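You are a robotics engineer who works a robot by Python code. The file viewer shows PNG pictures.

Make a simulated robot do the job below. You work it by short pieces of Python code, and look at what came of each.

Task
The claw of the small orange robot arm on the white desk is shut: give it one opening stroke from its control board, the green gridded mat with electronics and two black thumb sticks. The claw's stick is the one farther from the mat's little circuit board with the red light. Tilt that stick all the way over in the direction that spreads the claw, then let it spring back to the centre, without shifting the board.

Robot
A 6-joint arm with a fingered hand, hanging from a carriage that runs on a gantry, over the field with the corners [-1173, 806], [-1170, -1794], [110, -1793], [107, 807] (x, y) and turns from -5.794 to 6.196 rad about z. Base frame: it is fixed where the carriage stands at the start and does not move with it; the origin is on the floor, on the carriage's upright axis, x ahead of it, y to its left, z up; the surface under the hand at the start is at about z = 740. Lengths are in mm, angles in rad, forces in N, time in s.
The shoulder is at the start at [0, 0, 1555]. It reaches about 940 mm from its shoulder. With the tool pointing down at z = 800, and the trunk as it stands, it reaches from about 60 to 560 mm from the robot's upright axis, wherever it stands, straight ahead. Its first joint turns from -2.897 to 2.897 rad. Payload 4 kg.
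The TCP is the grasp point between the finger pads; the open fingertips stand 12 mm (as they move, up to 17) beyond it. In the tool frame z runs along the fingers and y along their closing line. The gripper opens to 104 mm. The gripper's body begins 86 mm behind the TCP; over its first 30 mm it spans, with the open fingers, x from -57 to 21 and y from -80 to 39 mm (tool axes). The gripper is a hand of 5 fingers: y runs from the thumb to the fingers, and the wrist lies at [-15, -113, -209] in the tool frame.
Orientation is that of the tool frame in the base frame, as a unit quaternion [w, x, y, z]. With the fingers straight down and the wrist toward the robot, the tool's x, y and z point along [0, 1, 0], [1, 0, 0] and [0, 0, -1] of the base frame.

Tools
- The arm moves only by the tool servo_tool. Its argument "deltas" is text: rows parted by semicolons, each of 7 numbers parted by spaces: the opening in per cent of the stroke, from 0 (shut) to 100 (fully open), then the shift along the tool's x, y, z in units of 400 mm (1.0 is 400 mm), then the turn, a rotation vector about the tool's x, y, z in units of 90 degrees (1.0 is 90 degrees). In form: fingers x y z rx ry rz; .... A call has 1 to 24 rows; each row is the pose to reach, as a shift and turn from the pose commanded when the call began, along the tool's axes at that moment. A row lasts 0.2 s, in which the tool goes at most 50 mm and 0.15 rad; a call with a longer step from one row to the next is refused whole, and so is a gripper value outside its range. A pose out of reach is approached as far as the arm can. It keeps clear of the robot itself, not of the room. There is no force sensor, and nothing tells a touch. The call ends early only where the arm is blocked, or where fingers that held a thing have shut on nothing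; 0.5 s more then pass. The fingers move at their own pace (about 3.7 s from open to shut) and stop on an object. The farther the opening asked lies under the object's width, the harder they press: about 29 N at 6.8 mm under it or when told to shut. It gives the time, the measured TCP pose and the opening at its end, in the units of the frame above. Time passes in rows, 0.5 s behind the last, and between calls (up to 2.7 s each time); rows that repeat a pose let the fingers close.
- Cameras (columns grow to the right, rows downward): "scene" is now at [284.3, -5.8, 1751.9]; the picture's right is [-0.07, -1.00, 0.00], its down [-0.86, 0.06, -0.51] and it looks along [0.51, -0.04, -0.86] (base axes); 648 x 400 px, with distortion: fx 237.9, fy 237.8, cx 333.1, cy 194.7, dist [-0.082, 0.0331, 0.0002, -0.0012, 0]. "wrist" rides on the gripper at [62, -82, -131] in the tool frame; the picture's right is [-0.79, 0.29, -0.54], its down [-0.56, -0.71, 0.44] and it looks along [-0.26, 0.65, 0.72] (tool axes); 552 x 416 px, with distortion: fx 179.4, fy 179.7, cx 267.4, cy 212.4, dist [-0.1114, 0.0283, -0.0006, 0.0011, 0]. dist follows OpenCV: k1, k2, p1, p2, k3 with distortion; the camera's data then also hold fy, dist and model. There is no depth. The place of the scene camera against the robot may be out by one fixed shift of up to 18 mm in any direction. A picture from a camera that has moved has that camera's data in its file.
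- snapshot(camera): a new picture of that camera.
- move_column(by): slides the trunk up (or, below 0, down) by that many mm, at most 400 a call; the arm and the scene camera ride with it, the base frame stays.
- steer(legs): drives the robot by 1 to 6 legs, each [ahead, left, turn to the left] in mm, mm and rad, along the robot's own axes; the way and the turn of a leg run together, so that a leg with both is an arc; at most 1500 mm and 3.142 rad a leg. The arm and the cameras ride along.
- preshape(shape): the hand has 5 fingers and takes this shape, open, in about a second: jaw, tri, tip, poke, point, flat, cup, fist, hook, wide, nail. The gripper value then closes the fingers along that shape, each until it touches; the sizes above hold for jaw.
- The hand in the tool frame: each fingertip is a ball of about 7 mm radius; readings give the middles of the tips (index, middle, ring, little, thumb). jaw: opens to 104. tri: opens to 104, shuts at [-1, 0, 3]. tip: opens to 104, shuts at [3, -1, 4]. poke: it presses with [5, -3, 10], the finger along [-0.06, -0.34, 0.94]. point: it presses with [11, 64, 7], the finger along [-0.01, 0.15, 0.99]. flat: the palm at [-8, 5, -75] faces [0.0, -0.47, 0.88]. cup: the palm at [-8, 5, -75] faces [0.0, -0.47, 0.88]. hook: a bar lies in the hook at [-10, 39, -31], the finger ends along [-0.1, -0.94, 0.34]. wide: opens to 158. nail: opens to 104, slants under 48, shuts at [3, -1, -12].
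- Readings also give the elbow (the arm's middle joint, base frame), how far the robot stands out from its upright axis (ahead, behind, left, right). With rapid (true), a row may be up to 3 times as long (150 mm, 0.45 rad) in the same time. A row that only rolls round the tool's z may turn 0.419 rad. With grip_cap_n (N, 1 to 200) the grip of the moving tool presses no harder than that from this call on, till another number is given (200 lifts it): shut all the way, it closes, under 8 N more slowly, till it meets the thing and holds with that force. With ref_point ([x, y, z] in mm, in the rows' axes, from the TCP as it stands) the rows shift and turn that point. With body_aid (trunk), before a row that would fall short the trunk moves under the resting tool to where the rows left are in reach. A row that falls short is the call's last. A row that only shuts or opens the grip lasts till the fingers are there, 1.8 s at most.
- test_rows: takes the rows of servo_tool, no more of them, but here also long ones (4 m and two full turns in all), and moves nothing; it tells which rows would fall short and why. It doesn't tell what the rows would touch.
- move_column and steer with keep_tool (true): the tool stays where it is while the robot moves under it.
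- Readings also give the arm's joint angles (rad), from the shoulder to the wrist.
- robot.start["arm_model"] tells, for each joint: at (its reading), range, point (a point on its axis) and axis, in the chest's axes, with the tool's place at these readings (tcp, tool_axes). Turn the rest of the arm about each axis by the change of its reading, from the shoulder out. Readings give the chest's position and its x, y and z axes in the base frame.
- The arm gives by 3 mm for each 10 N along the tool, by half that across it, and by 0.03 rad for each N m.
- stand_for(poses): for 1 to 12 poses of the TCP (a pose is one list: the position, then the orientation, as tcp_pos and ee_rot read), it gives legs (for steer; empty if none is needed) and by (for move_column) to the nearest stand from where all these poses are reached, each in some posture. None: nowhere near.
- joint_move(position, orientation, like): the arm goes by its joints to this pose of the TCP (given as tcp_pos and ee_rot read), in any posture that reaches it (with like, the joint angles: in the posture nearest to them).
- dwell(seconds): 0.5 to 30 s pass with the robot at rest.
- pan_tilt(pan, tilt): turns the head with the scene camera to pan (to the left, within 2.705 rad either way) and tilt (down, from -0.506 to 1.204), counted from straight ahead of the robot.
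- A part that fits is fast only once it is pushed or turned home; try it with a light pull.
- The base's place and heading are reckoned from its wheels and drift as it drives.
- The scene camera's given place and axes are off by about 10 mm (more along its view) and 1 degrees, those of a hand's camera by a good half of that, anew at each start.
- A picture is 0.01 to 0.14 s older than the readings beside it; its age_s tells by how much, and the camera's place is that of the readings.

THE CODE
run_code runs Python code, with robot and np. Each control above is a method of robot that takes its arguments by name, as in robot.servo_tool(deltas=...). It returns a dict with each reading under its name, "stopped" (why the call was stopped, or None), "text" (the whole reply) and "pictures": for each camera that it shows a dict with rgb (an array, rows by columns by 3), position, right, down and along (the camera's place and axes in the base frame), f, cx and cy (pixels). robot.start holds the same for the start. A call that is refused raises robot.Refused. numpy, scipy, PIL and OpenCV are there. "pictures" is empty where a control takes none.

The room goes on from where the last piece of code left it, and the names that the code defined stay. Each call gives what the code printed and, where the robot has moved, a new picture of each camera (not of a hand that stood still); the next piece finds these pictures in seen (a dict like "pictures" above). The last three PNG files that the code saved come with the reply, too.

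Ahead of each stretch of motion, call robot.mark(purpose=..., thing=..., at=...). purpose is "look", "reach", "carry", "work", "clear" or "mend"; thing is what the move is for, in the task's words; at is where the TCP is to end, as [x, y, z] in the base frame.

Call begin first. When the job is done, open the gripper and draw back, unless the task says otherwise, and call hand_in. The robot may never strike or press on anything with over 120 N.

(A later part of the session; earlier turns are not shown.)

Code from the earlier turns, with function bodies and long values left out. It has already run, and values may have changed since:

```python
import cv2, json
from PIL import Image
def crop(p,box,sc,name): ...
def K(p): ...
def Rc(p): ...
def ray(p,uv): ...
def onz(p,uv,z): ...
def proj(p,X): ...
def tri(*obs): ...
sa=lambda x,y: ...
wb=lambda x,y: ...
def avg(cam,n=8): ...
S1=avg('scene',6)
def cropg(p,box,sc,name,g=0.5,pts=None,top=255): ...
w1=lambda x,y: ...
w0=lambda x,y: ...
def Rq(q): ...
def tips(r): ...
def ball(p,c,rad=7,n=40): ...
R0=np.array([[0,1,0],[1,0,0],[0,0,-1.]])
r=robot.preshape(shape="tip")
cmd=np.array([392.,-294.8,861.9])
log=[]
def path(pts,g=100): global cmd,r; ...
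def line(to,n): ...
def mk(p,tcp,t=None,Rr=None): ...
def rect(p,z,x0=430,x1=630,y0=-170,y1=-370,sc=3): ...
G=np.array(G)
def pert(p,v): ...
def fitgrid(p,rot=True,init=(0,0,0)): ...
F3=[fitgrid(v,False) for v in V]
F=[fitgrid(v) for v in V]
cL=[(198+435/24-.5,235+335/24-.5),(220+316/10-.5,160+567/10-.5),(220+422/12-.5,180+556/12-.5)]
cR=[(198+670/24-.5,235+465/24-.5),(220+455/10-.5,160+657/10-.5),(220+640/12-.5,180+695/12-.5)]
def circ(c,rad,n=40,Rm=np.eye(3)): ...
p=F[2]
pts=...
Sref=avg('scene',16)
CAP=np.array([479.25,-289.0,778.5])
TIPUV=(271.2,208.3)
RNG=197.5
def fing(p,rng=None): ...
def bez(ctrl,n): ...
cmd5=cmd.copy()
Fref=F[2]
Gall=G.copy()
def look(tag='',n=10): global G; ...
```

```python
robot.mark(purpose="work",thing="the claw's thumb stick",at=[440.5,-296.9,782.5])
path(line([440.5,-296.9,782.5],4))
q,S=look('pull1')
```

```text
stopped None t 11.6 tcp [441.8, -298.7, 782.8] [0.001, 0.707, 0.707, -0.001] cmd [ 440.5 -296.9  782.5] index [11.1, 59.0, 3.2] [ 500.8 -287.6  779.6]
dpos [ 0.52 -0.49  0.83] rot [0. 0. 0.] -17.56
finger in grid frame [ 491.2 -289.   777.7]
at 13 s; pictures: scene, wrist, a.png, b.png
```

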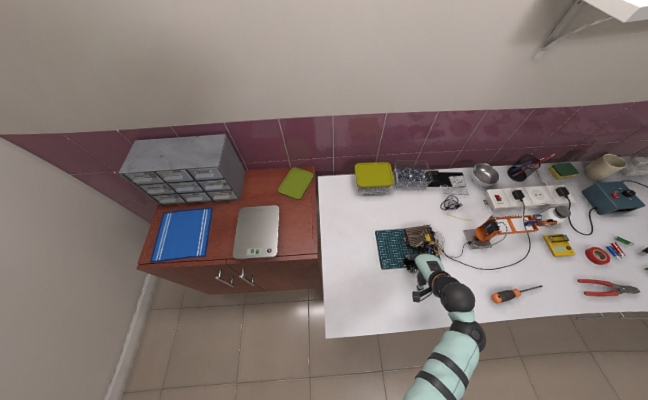

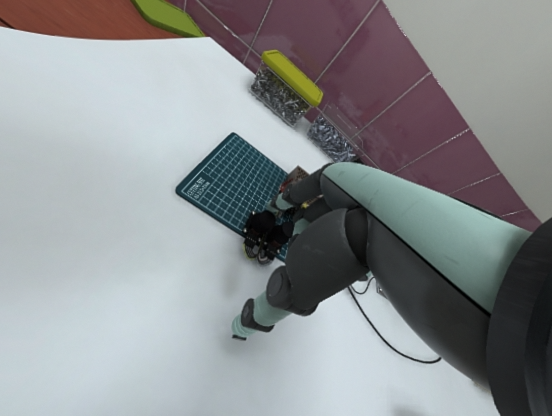

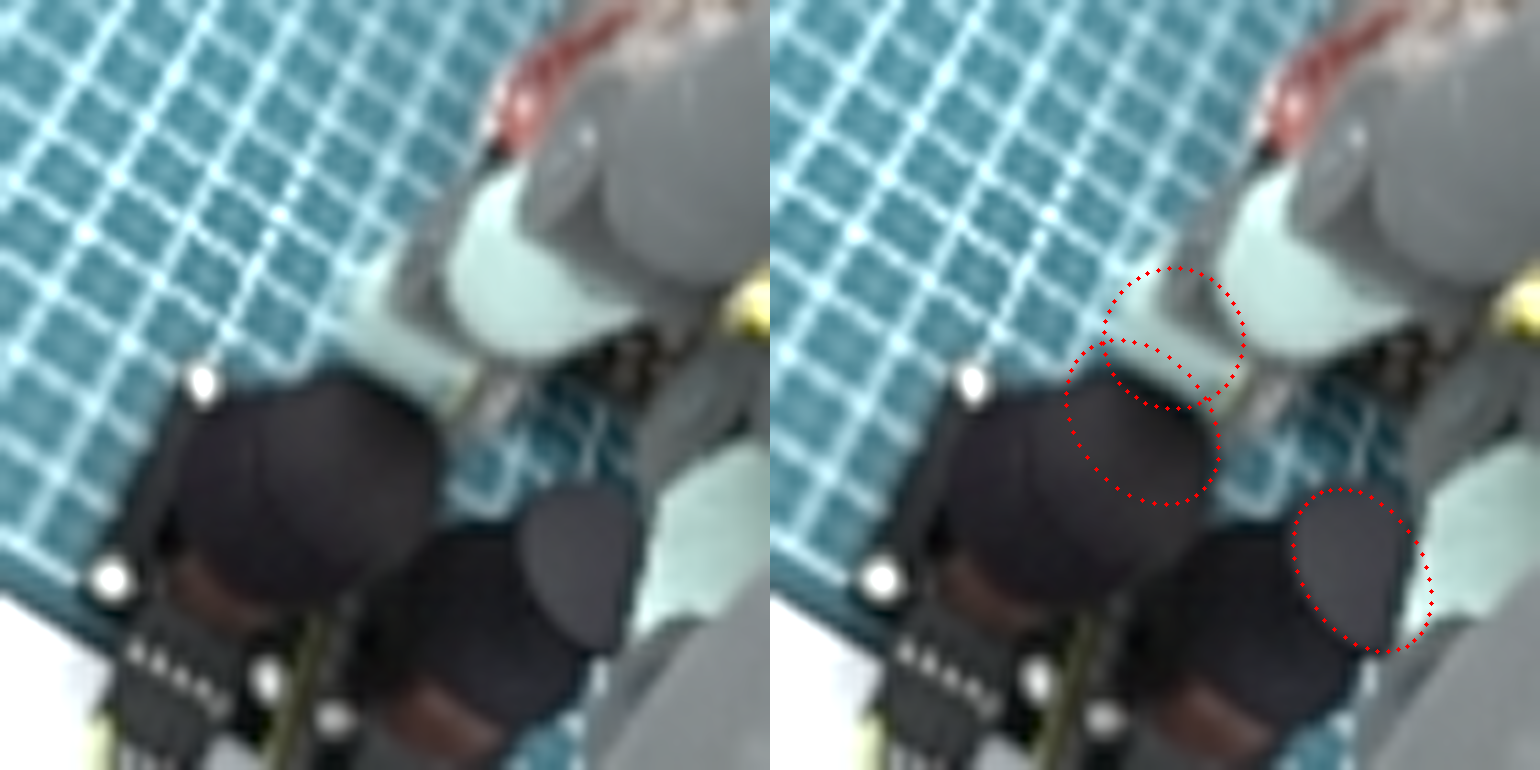

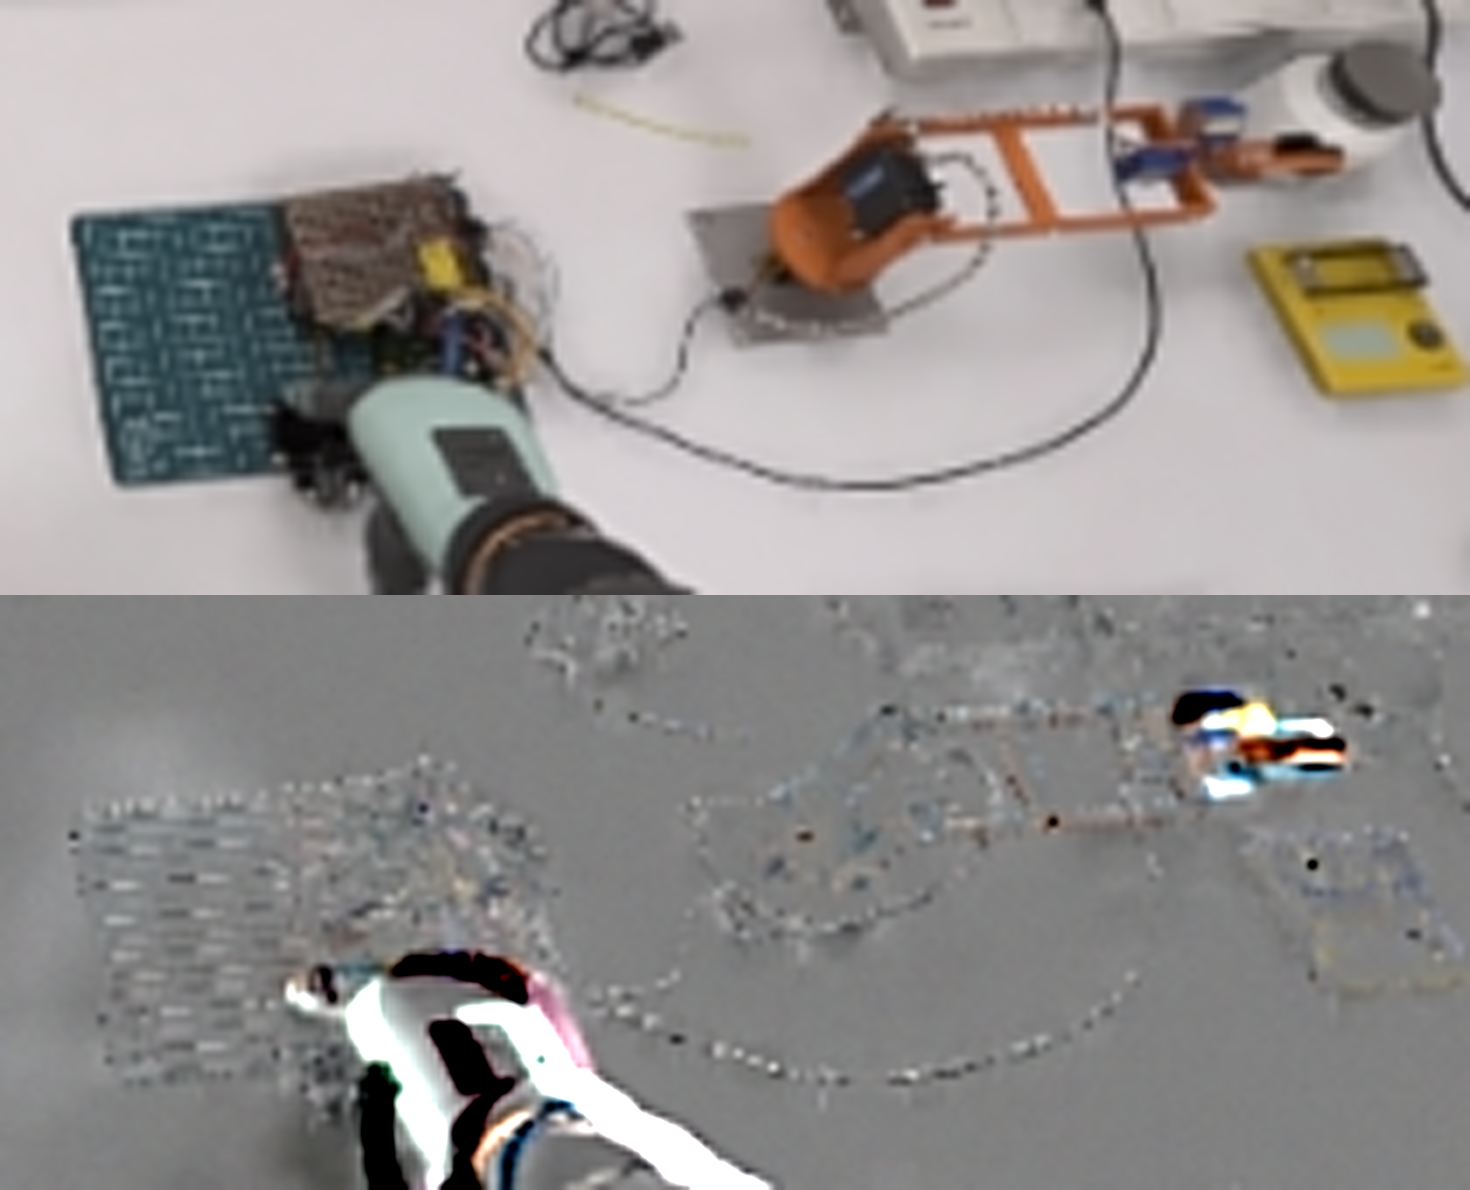

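```python
Sb=avg('scene',6)
OFF=np.array([50.7,7.9,-5.2])   # finger (grid frame) = cmd + OFF
def fpt(a,rad,z): return np.array([CAP[0]+rad*np.cos(a),CAP[1]+rad*np.sin(a),z])-OFF
pts=[fpt(0,14,777.3),fpt(0,17.5,777.3),fpt(.15,20.5,777.3),fpt(.5,22,777.3),fpt(.9,22.5,777.3),fpt(1.3,22,777.3),fpt(np.pi/2+.03,21,777.3)]
robot.mark(purpose="reach",thing="the claw's thumb stick",at=[float(v) for v in pts[-1]])
path(pts)
q,S=look('left')
box=(515,200,575,240)
Image.fromarray(np.vstack([np.hstack([cropg(x,box,11,None,.9) for x in pr]) for pr in ((Sref,log[1]['S']),(Sb,S))])).save('c.png')
```

```text
stopped None t 16.7 tcp [428.9, -275.7, 783.2] [0.001, 0.707, 0.707, -0.001] cmd [ 427.9 -275.9  782.5] index [10.9, 57.3, 2.5] [ 486.2 -264.8  780.7]
dpos [ 0.46 -0.11  0.1 ] rot [0. 0. 0.] -17.19
finger in grid frame [ 478.6 -267.6  777. ]
at 17 s; pictures: scene, wrist, a.png, b.png, c.png
```

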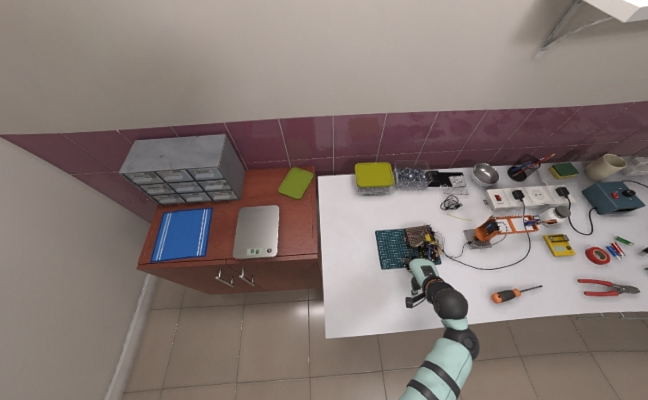

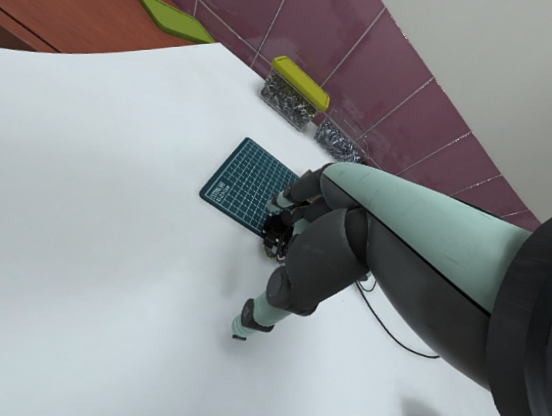

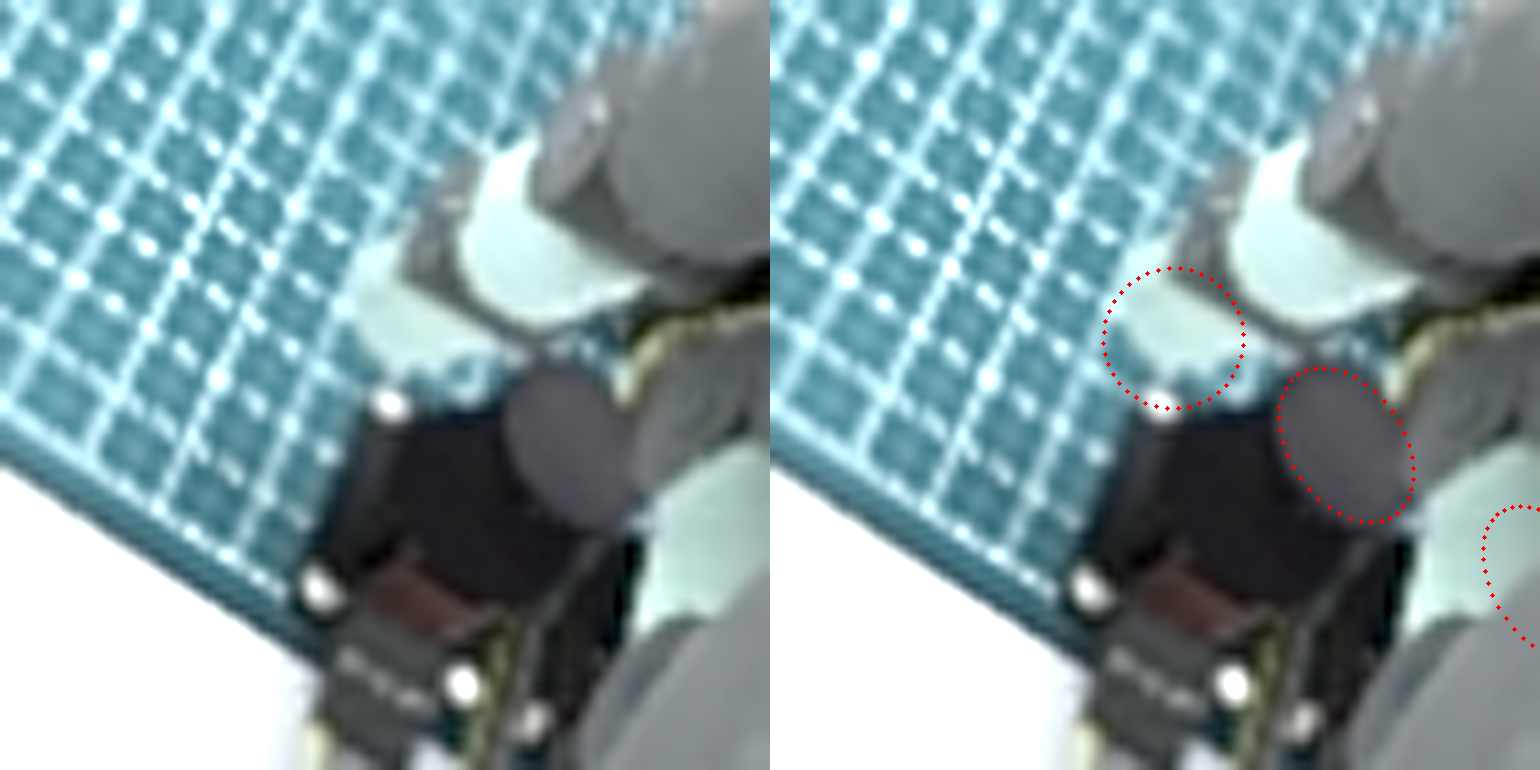

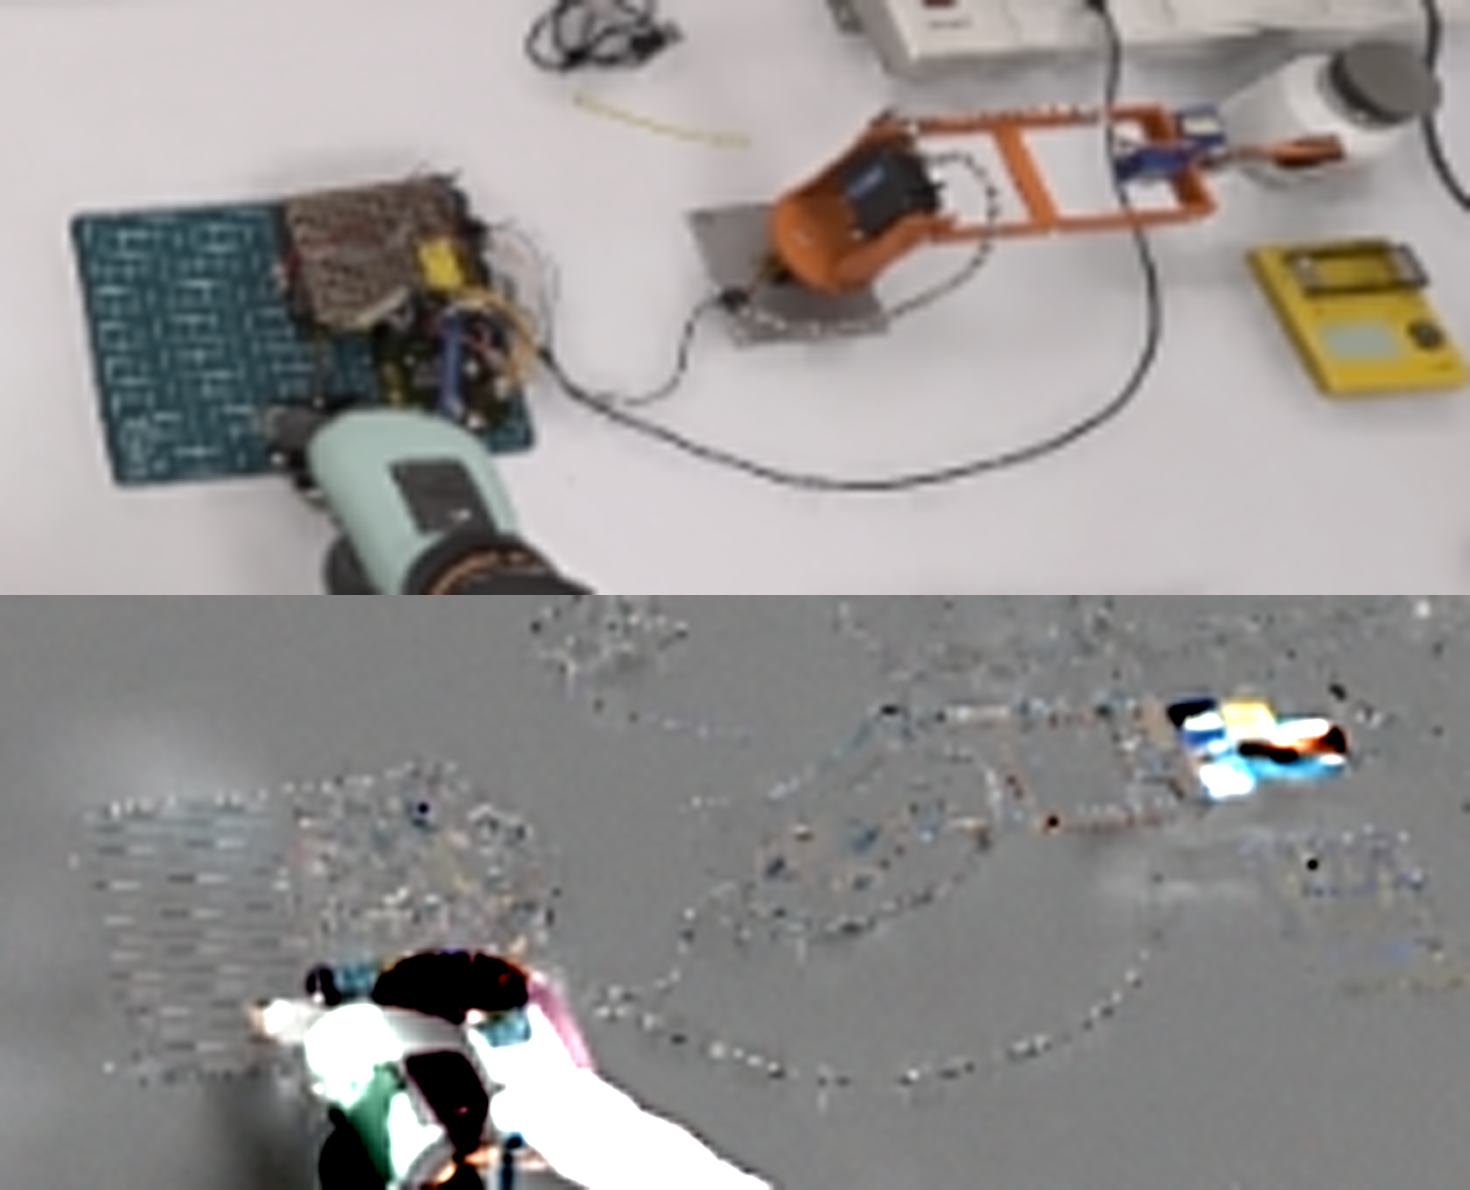

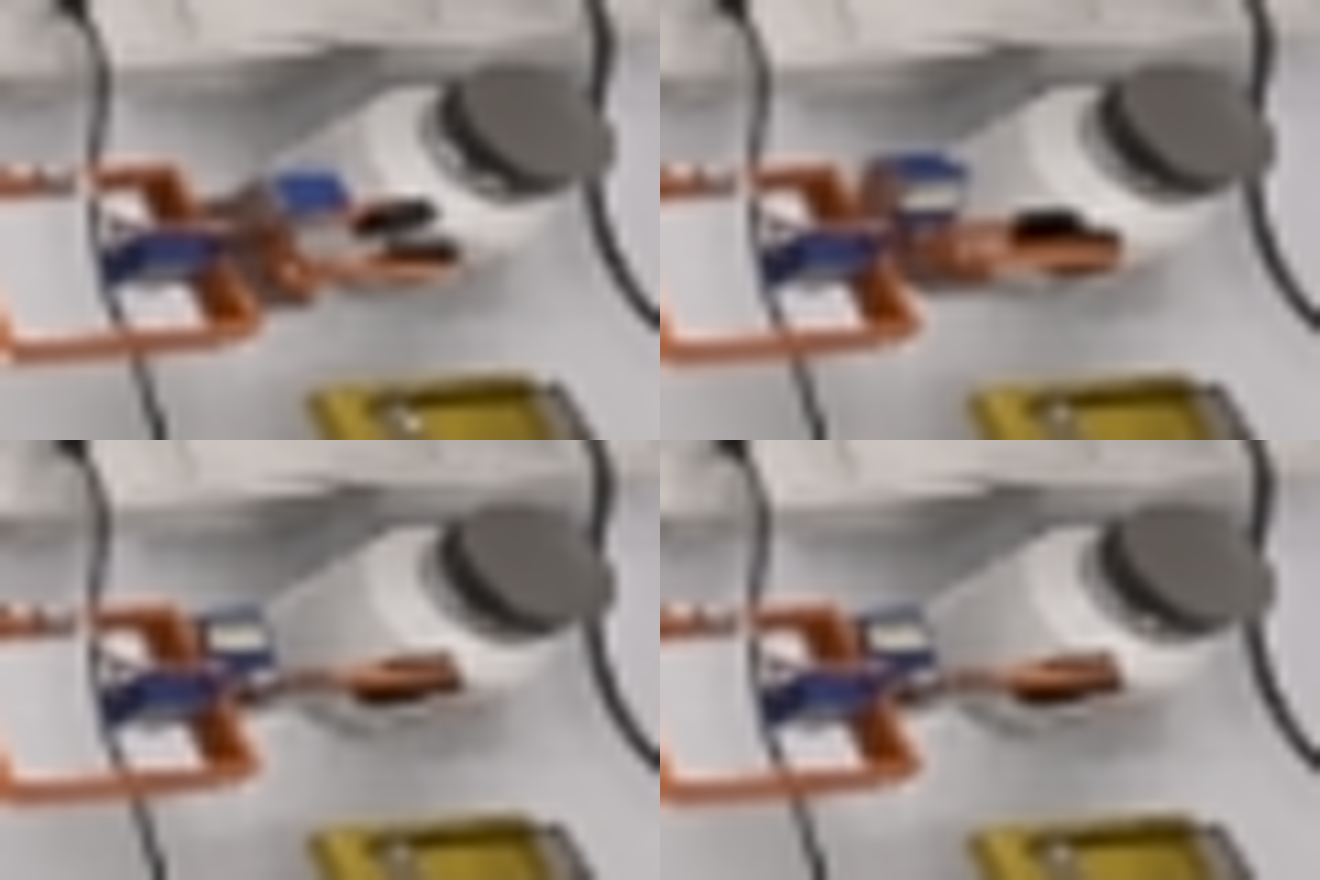

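```python
TIPUV=(272.7,205.3);RNG=198.3
OFF=fing(q)-cmd;print(OFF)
pts=[fpt(a,rr,777.5) for a,rr in ((1.7,22),(2.1,22.5),(2.55,22.5),(2.9,22),(np.pi,20.5))]
robot.mark(purpose="mend",thing="the claw's thumb stick (roll the small arm's wrist back)",at=[float(v) for v in pts[-1]])
path(pts)
q,S=look('near')
S90=S
def claw(p):
    a=np.asarray(p['rgb'],float);k=Sref['rgb'][150:200,330:600].mean((0,1))/a[150:200,330:600].mean((0,1))
    return cv2.GaussianBlur(a*k,(0,0),.8)[210:232,531:561]
I0,I9=claw(Sref),claw(S90)
def sc(p):
    I=claw(p);return round(float(((I-I9)*(I0-I9)).sum()/((I0-I9)**2).sum()),3),round(float(np.sqrt(((I-I0)**2).mean())),1),round(float(np.sqrt(((I-I9)**2).mean())),1)
print([sc(x) for x in (S1,log[0]['S'],log[1]['S'],Sb,log[2]['S'],robot.snapshot(camera='scene')['pictures']['scene'])])
print(robot.snapshot(camera='scene').keys())
```

```text
[53.89517593  8.61334118 -3.64684107]
stopped None t 18.2 tcp [406.0, -297.5, 781.7] [0.001, 0.707, 0.707, 0.0] cmd [ 404.9 -297.6  781.1] index [10.9, 57.3, 2.5] [ 463.3 -286.6  779.3]
dpos [-0.27 -0.42 -0.33] rot [0. 0. 0.] -15.13
finger in grid frame [ 458.  -289.3  777.1]
[(0.999, 2.3, 27.9), (1.007, 4.5, 28.4), (0.525, 21.0, 21.9), (-0.009, 28.4, 3.9), (-0.012, 28.3, 3.0), (0.002, 27.8, 0.4)]
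dict_keys(['stopped', 'text', 'taken', 'pictures'])
at 18 s; pictures: scene, wrist, a.png, b.png
```

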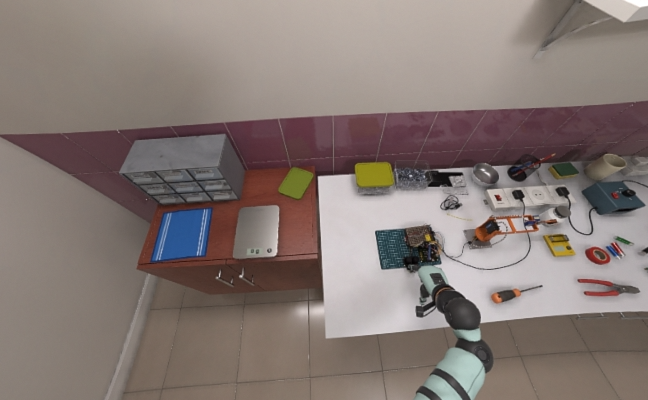

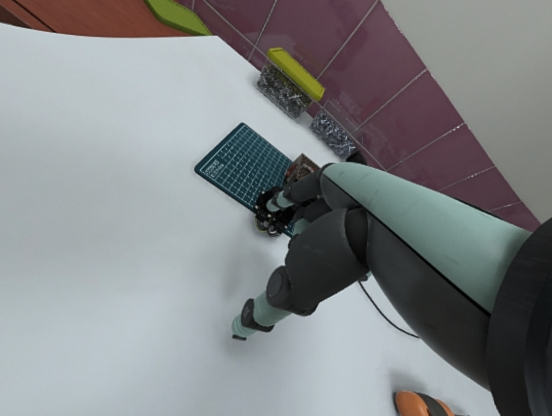

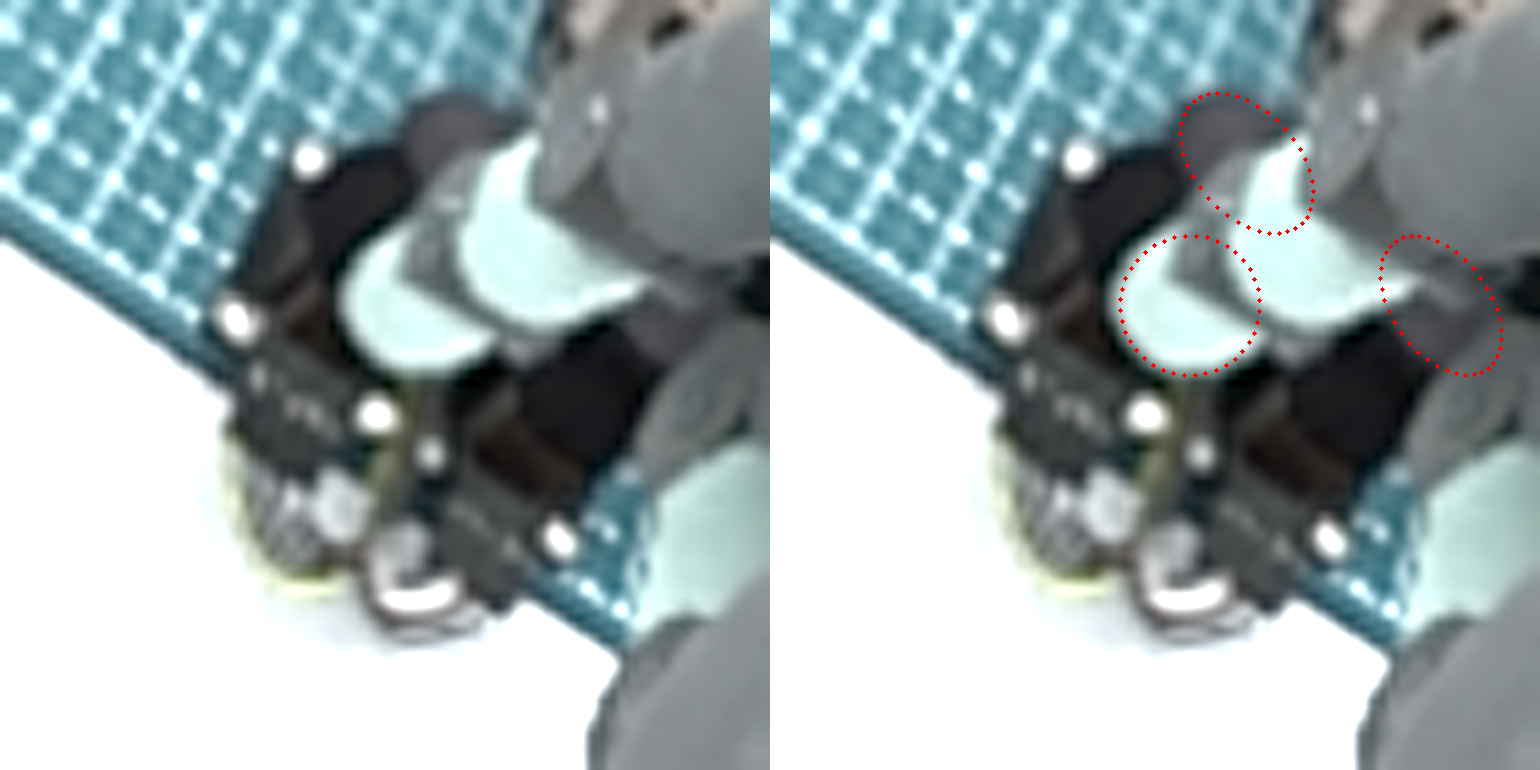

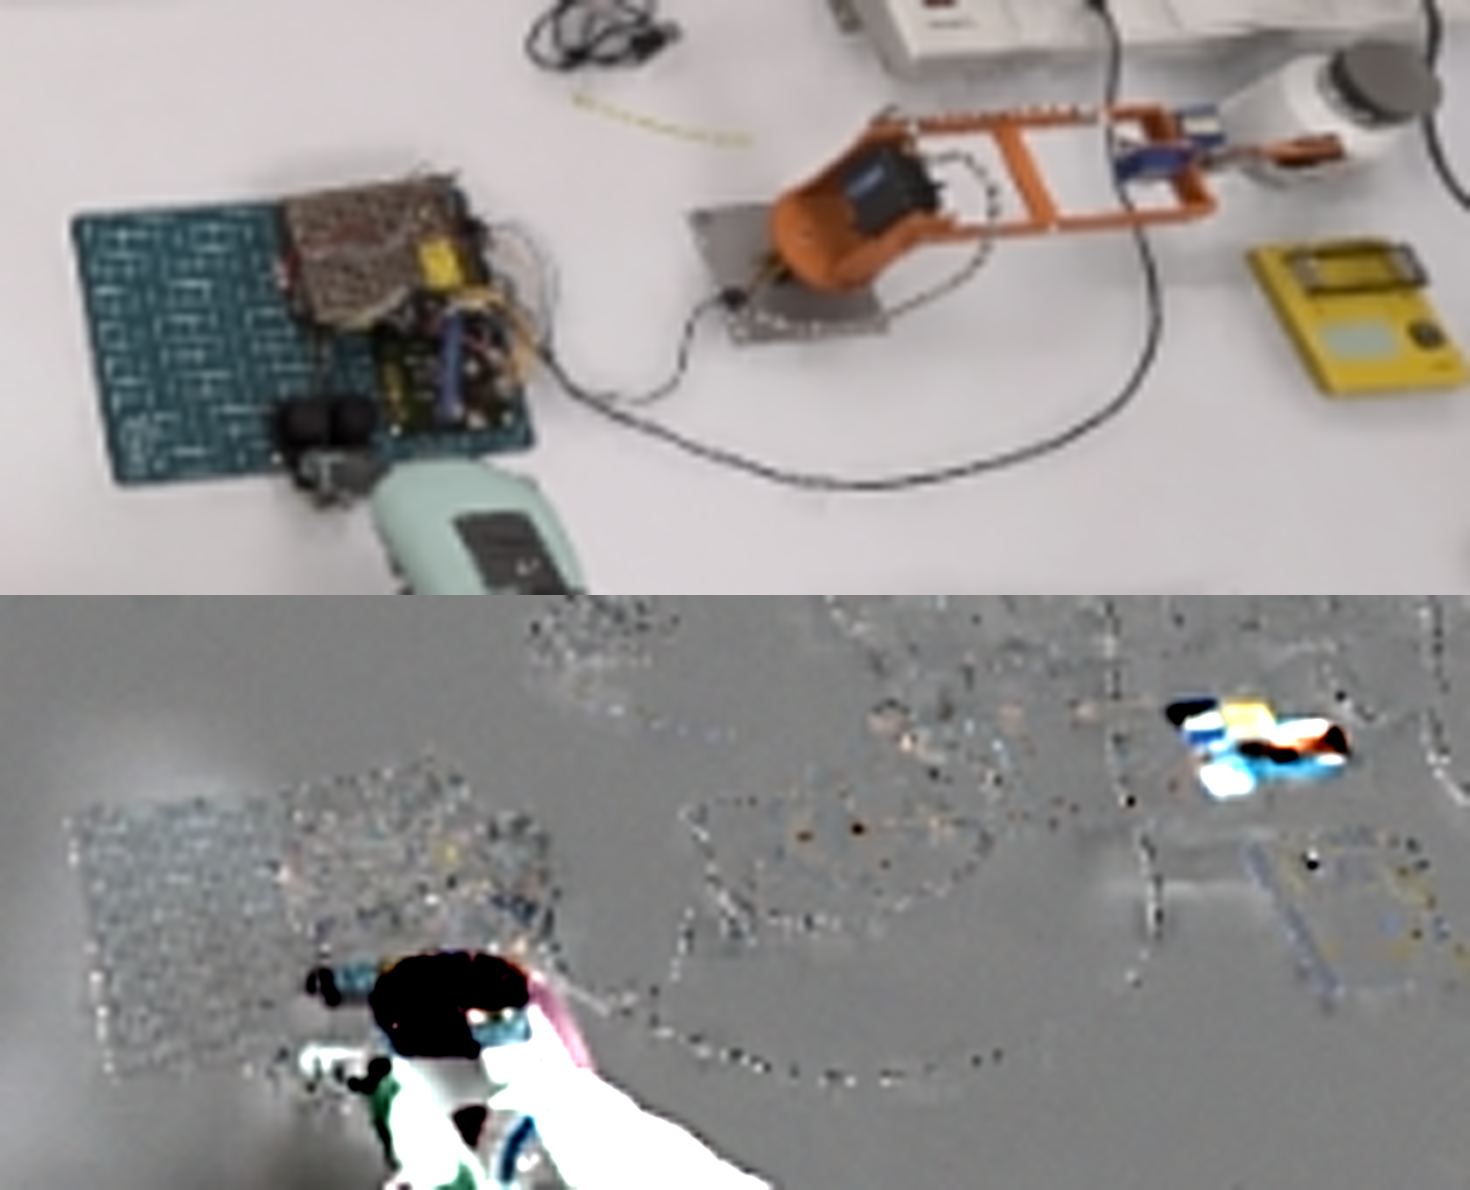

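```python
x=robot.snapshot(camera='scene');print(x['taken'],x['text'])
Image.fromarray(np.hstack([cropg(l['W'],(250,185,295,240),11,None,.7,None,170) for l in log[:3]])).save('a.png')
```

```text
taken
at 18 s; pictures: a.png
```

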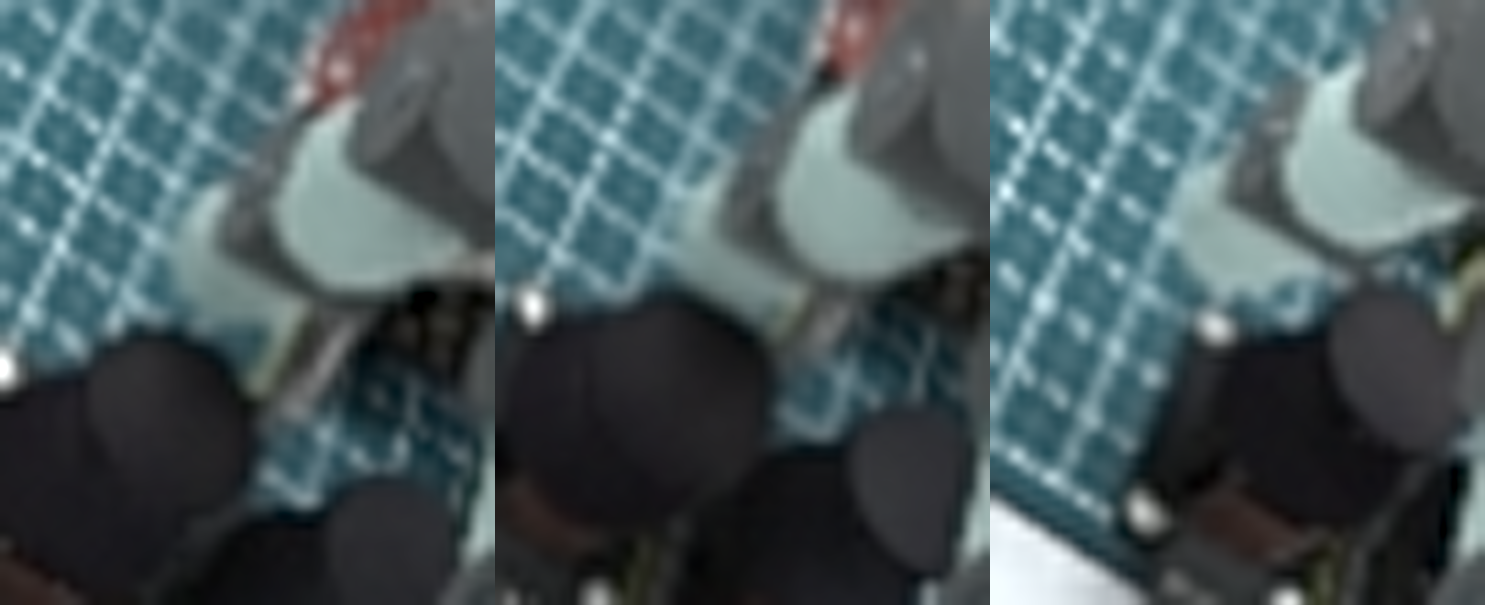

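```python
RNG=195.5;TIPUV=(272.2,205.2)
base=cmd+[0,-.6,-1.3]
def snap(c='scene'): return robot.snapshot(camera=c)['pictures'][c]
robot.mark(purpose="mend",thing="the claw's thumb stick (roll the small arm's wrist back)",at=[float(v) for v in base+[9,0,0]])
dx=9.0
path(line(base+[dx,0,0],3))
hist=[];frames=[];wfr=[];since=0;done=False
for it in range(220):
    p=snap();v=sc(p);hist.append(v);frames.append(p);since+=1
    if since==1: wfr.append((cmd.copy(),snap('wrist')))
    d=lambda v:np.sqrt(max(v[1]**2-9,0))
    old=hist[max(0,len(hist)-8)]
    smax=max(h[0] for h in hist)
    if v[0]>0.6 and (d(v)+1.2*(d(v)-d(old))<=1.5 or v[0]>0.96 or v[0]<smax-.06): done=True;break
    if since>=8 and np.sqrt(((claw(p)-claw(frames[-8]))**2).mean())<1.5:
        if dx>=14: break
        dx+=1.0;path([base+[dx,0,0]]);since=0
path([base+[3,0,0],base+[1.5,0,0]])
print(done,dx,len(hist),hist[::3])
q,S=look('mended');print(sc(S))
box=(515,200,575,240)
Image.fromarray(np.hstack([cropg(x,box,11,None,.9) for x in (Sref,S)])).save('c.png')
```

```text
stopped None t 19.1 tcp [414.8, -298.8, 779.5] [0.001, 0.707, 0.707, 0.0] cmd [ 413.9 -298.2  779.8] index [10.9, 57.3, 2.5] [ 472.1 -287.9  777.1]
stopped None t 19.5 tcp [416.5, -296.5, 780.2] [0.001, 0.707, 0.707, 0.0] cmd [ 414.9 -298.2  779.8] index [10.9, 57.3, 2.5] [ 473.8 -285.6  777.8]
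stopped None t 20.2 tcp [415.8, -298.3, 780.0] [0.001, 0.707, 0.707, 0.0] cmd [ 415.9 -298.2  779.8] index [10.8, 55.4, 3.9] [ 471.2 -287.5  776.2]
stopped None t 21.4 tcp [417.1, -298.8, 780.4] [0.001, 0.707, 0.707, 0.0] cmd [ 416.9 -298.2  779.8] index [10.8, 55.4, 3.9] [ 472.5 -288.   776.6]
stopped None t 24.7 tcp [418.8, -297.8, 780.3] [0.001, 0.707, 0.707, 0.0] cmd [ 417.9 -298.2  779.8] index [9.8, 52.7, 4.6] [ 471.5 -288.   775.8]
stopped None t 25.2 tcp [420.1, -297.8, 780.2] [0.001, 0.707, 0.707, 0.0] cmd [ 418.9 -298.2  779.8] index [9.8, 52.7, 4.6] [ 472.8 -288.   775.7]
stopped None t 26.6 tcp [407.6, -298.1, 779.9] [0.001, 0.707, 0.707, 0.0] cmd [ 406.4 -298.2  779.8] index [9.8, 52.7, 4.6] [ 460.3 -288.3  775.4]
False 14.0 96 [(-0.005, 28.1, 2.9), (-0.006, 28.1, 2.9), (-0.004, 28.1, 2.9), (-0.004, 28.1, 3.1), (-0.005, 28.2, 3.1), (-0.005, 28.2, 3.1), (-0.021, 28.8, 4.5), (-0.027, 29.1, 5.7), (-0.024, 29.1, 6.0), (-0.033, 29.4, 6.2), (-0.032, 29.4, 6.2), (0.062, 27.6, 9.0), (0.087, 27.2, 10.0), (0.113, 26.7, 10.7), (0.169, 25.9, 12.5), (0.233, 25.0, 14.6), (0.361, 23.1, 17.9), (0.462, 22.3, 20.9), (0.546, 20.8, 22.5), (0.612, 19.9, 23.8), (0.659, 18.6, 24.3), (0.736, 17.1, 25.7), (0.785, 15.1, 25.9), (0.786, 15.1, 25.9), (0.789, 15.1, 26.0), (0.788, 15.2, 26.0), (0.789, 15.2, 26.0), (0.786, 15.3, 26.0), (0.816, 13.9, 26.2), (0.83, 13.2, 26.2), (0.838, 12.8, 26.2), (0.839, 12.8, 26.3)]
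dpos [-0.11  0.03  0.31] rot [0. 0. 0.] -15.1
finger in grid frame [ 457.7 -288.3  778.1]
(0.898, 11.8, 27.5)
at 27 s; pictures: scene, wrist, a.png, b.png, c.png
```

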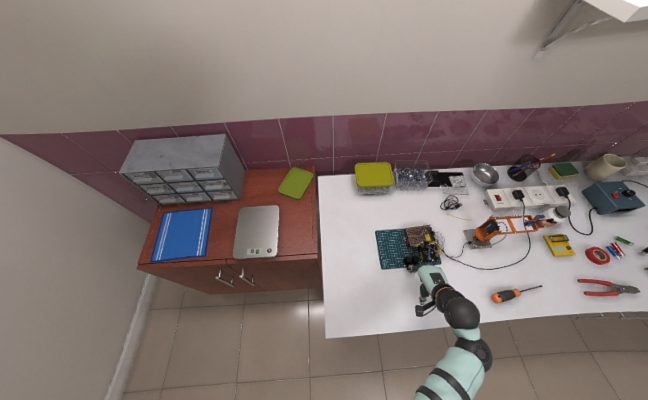

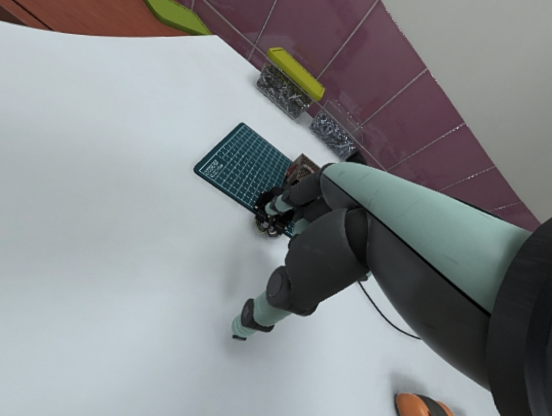

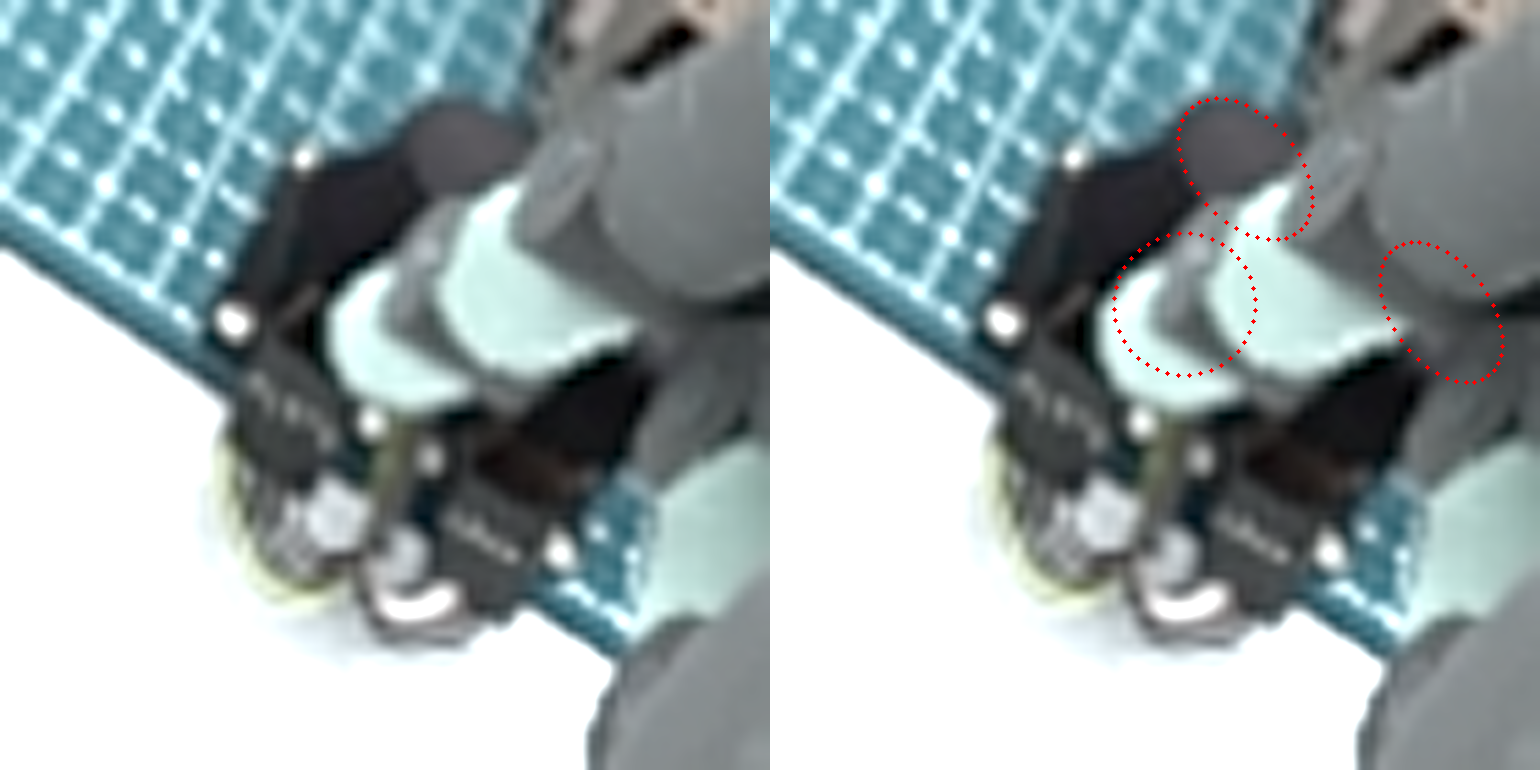

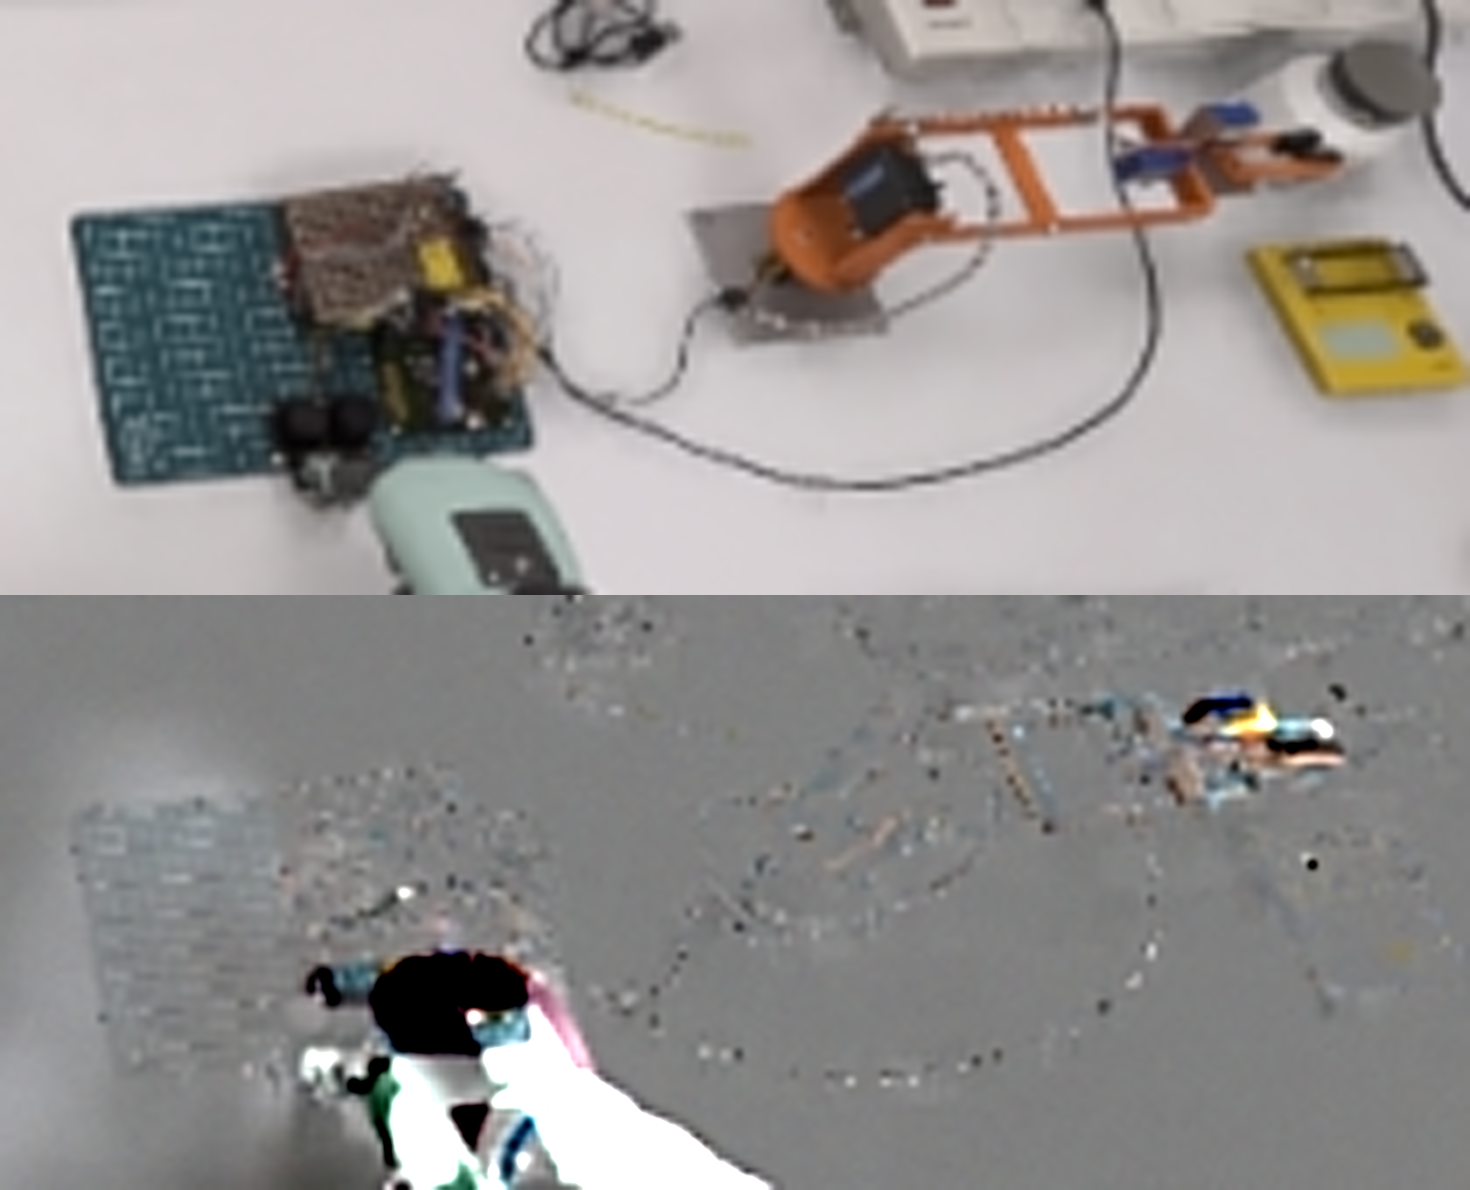

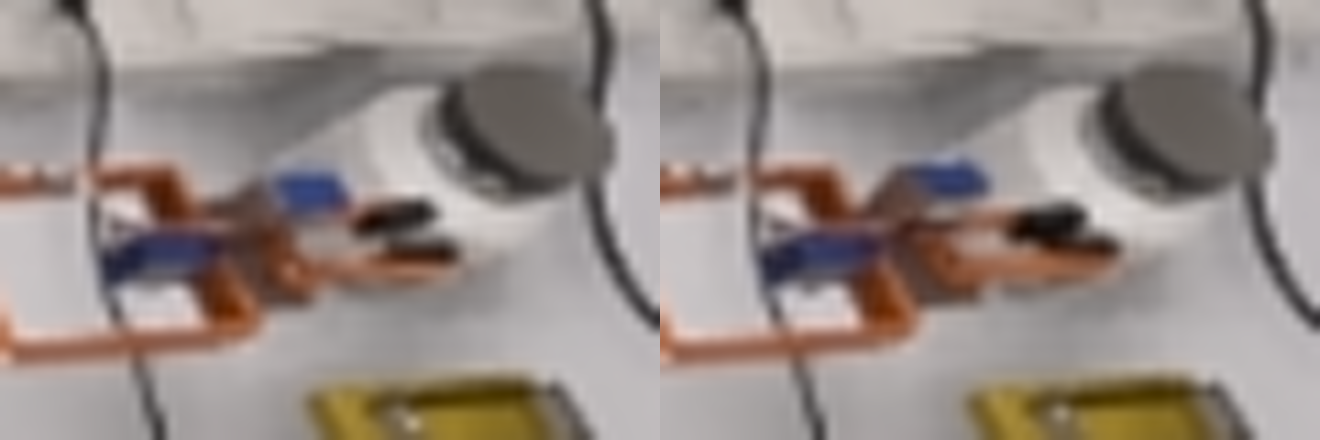

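```python
frames1,hist1,wfr1=frames,hist,wfr
dx=14.6
robot.mark(purpose="mend",thing="the claw's thumb stick (roll the small arm's wrist back)",at=[float(v) for v in base+[dx,0,0]])
path(line(base+[dx,0,0],3))
hist=[];frames=[];wfr=[];since=0;done=False
for it in range(120):
    p=snap();v=sc(p);hist.append(v);frames.append(p);since+=1
    if since==1: wfr.append((cmd.copy(),snap('wrist')))
    k=min(7,len(hist)-1);old=hist[-1-k]
    pred=d(v)+(7/k*(d(v)-d(old)) if k>=3 else 0)
    if pred<=2 or v[1]<5.5 or v[1]>min(h[1] for h in hist)+2: done=True;break
    if since>=10 and np.sqrt(((claw(p)-claw(frames[-10]))**2).mean())<1.5:
        if dx>=17: break
        dx+=0.8;path([base+[dx,0,0]]);since=0
path([base+[7,0,0],base+[5,0,0]])
print(done,dx,len(hist),hist[::2])
q,S=look('mended2');print(sc(S))
Image.fromarray(np.hstack([cropg(x,box,11,None,.9) for x in (Sref,S)])).save('c.png')
```

```text
stopped None t 27.6 tcp [420.6, -298.1, 779.1] [0.001, 0.707, 0.707, 0.0] cmd [ 419.5 -298.2  779.8] index [9.8, 52.7, 4.6] [ 473.3 -288.3  774.6]
stopped None t 28.9 tcp [411.0, -297.8, 779.7] [0.001, 0.707, 0.707, 0.0] cmd [ 409.9 -298.2  779.8] index [10.4, 57.6, 2.4] [ 468.6 -287.4  777.4]
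True 14.6 5 [(0.909, 10.0, 27.1), (0.945, 8.8, 27.7), (0.952, 7.2, 27.4)]
dpos [ 0.27 -0.29 -0.13] rot [0. 0. 0.] -15.25
finger in grid frame [ 461.6 -288.6  777.6]
(0.837, 12.2, 25.9)
at 29 s; pictures: scene, wrist, a.png, b.png, c.png
```

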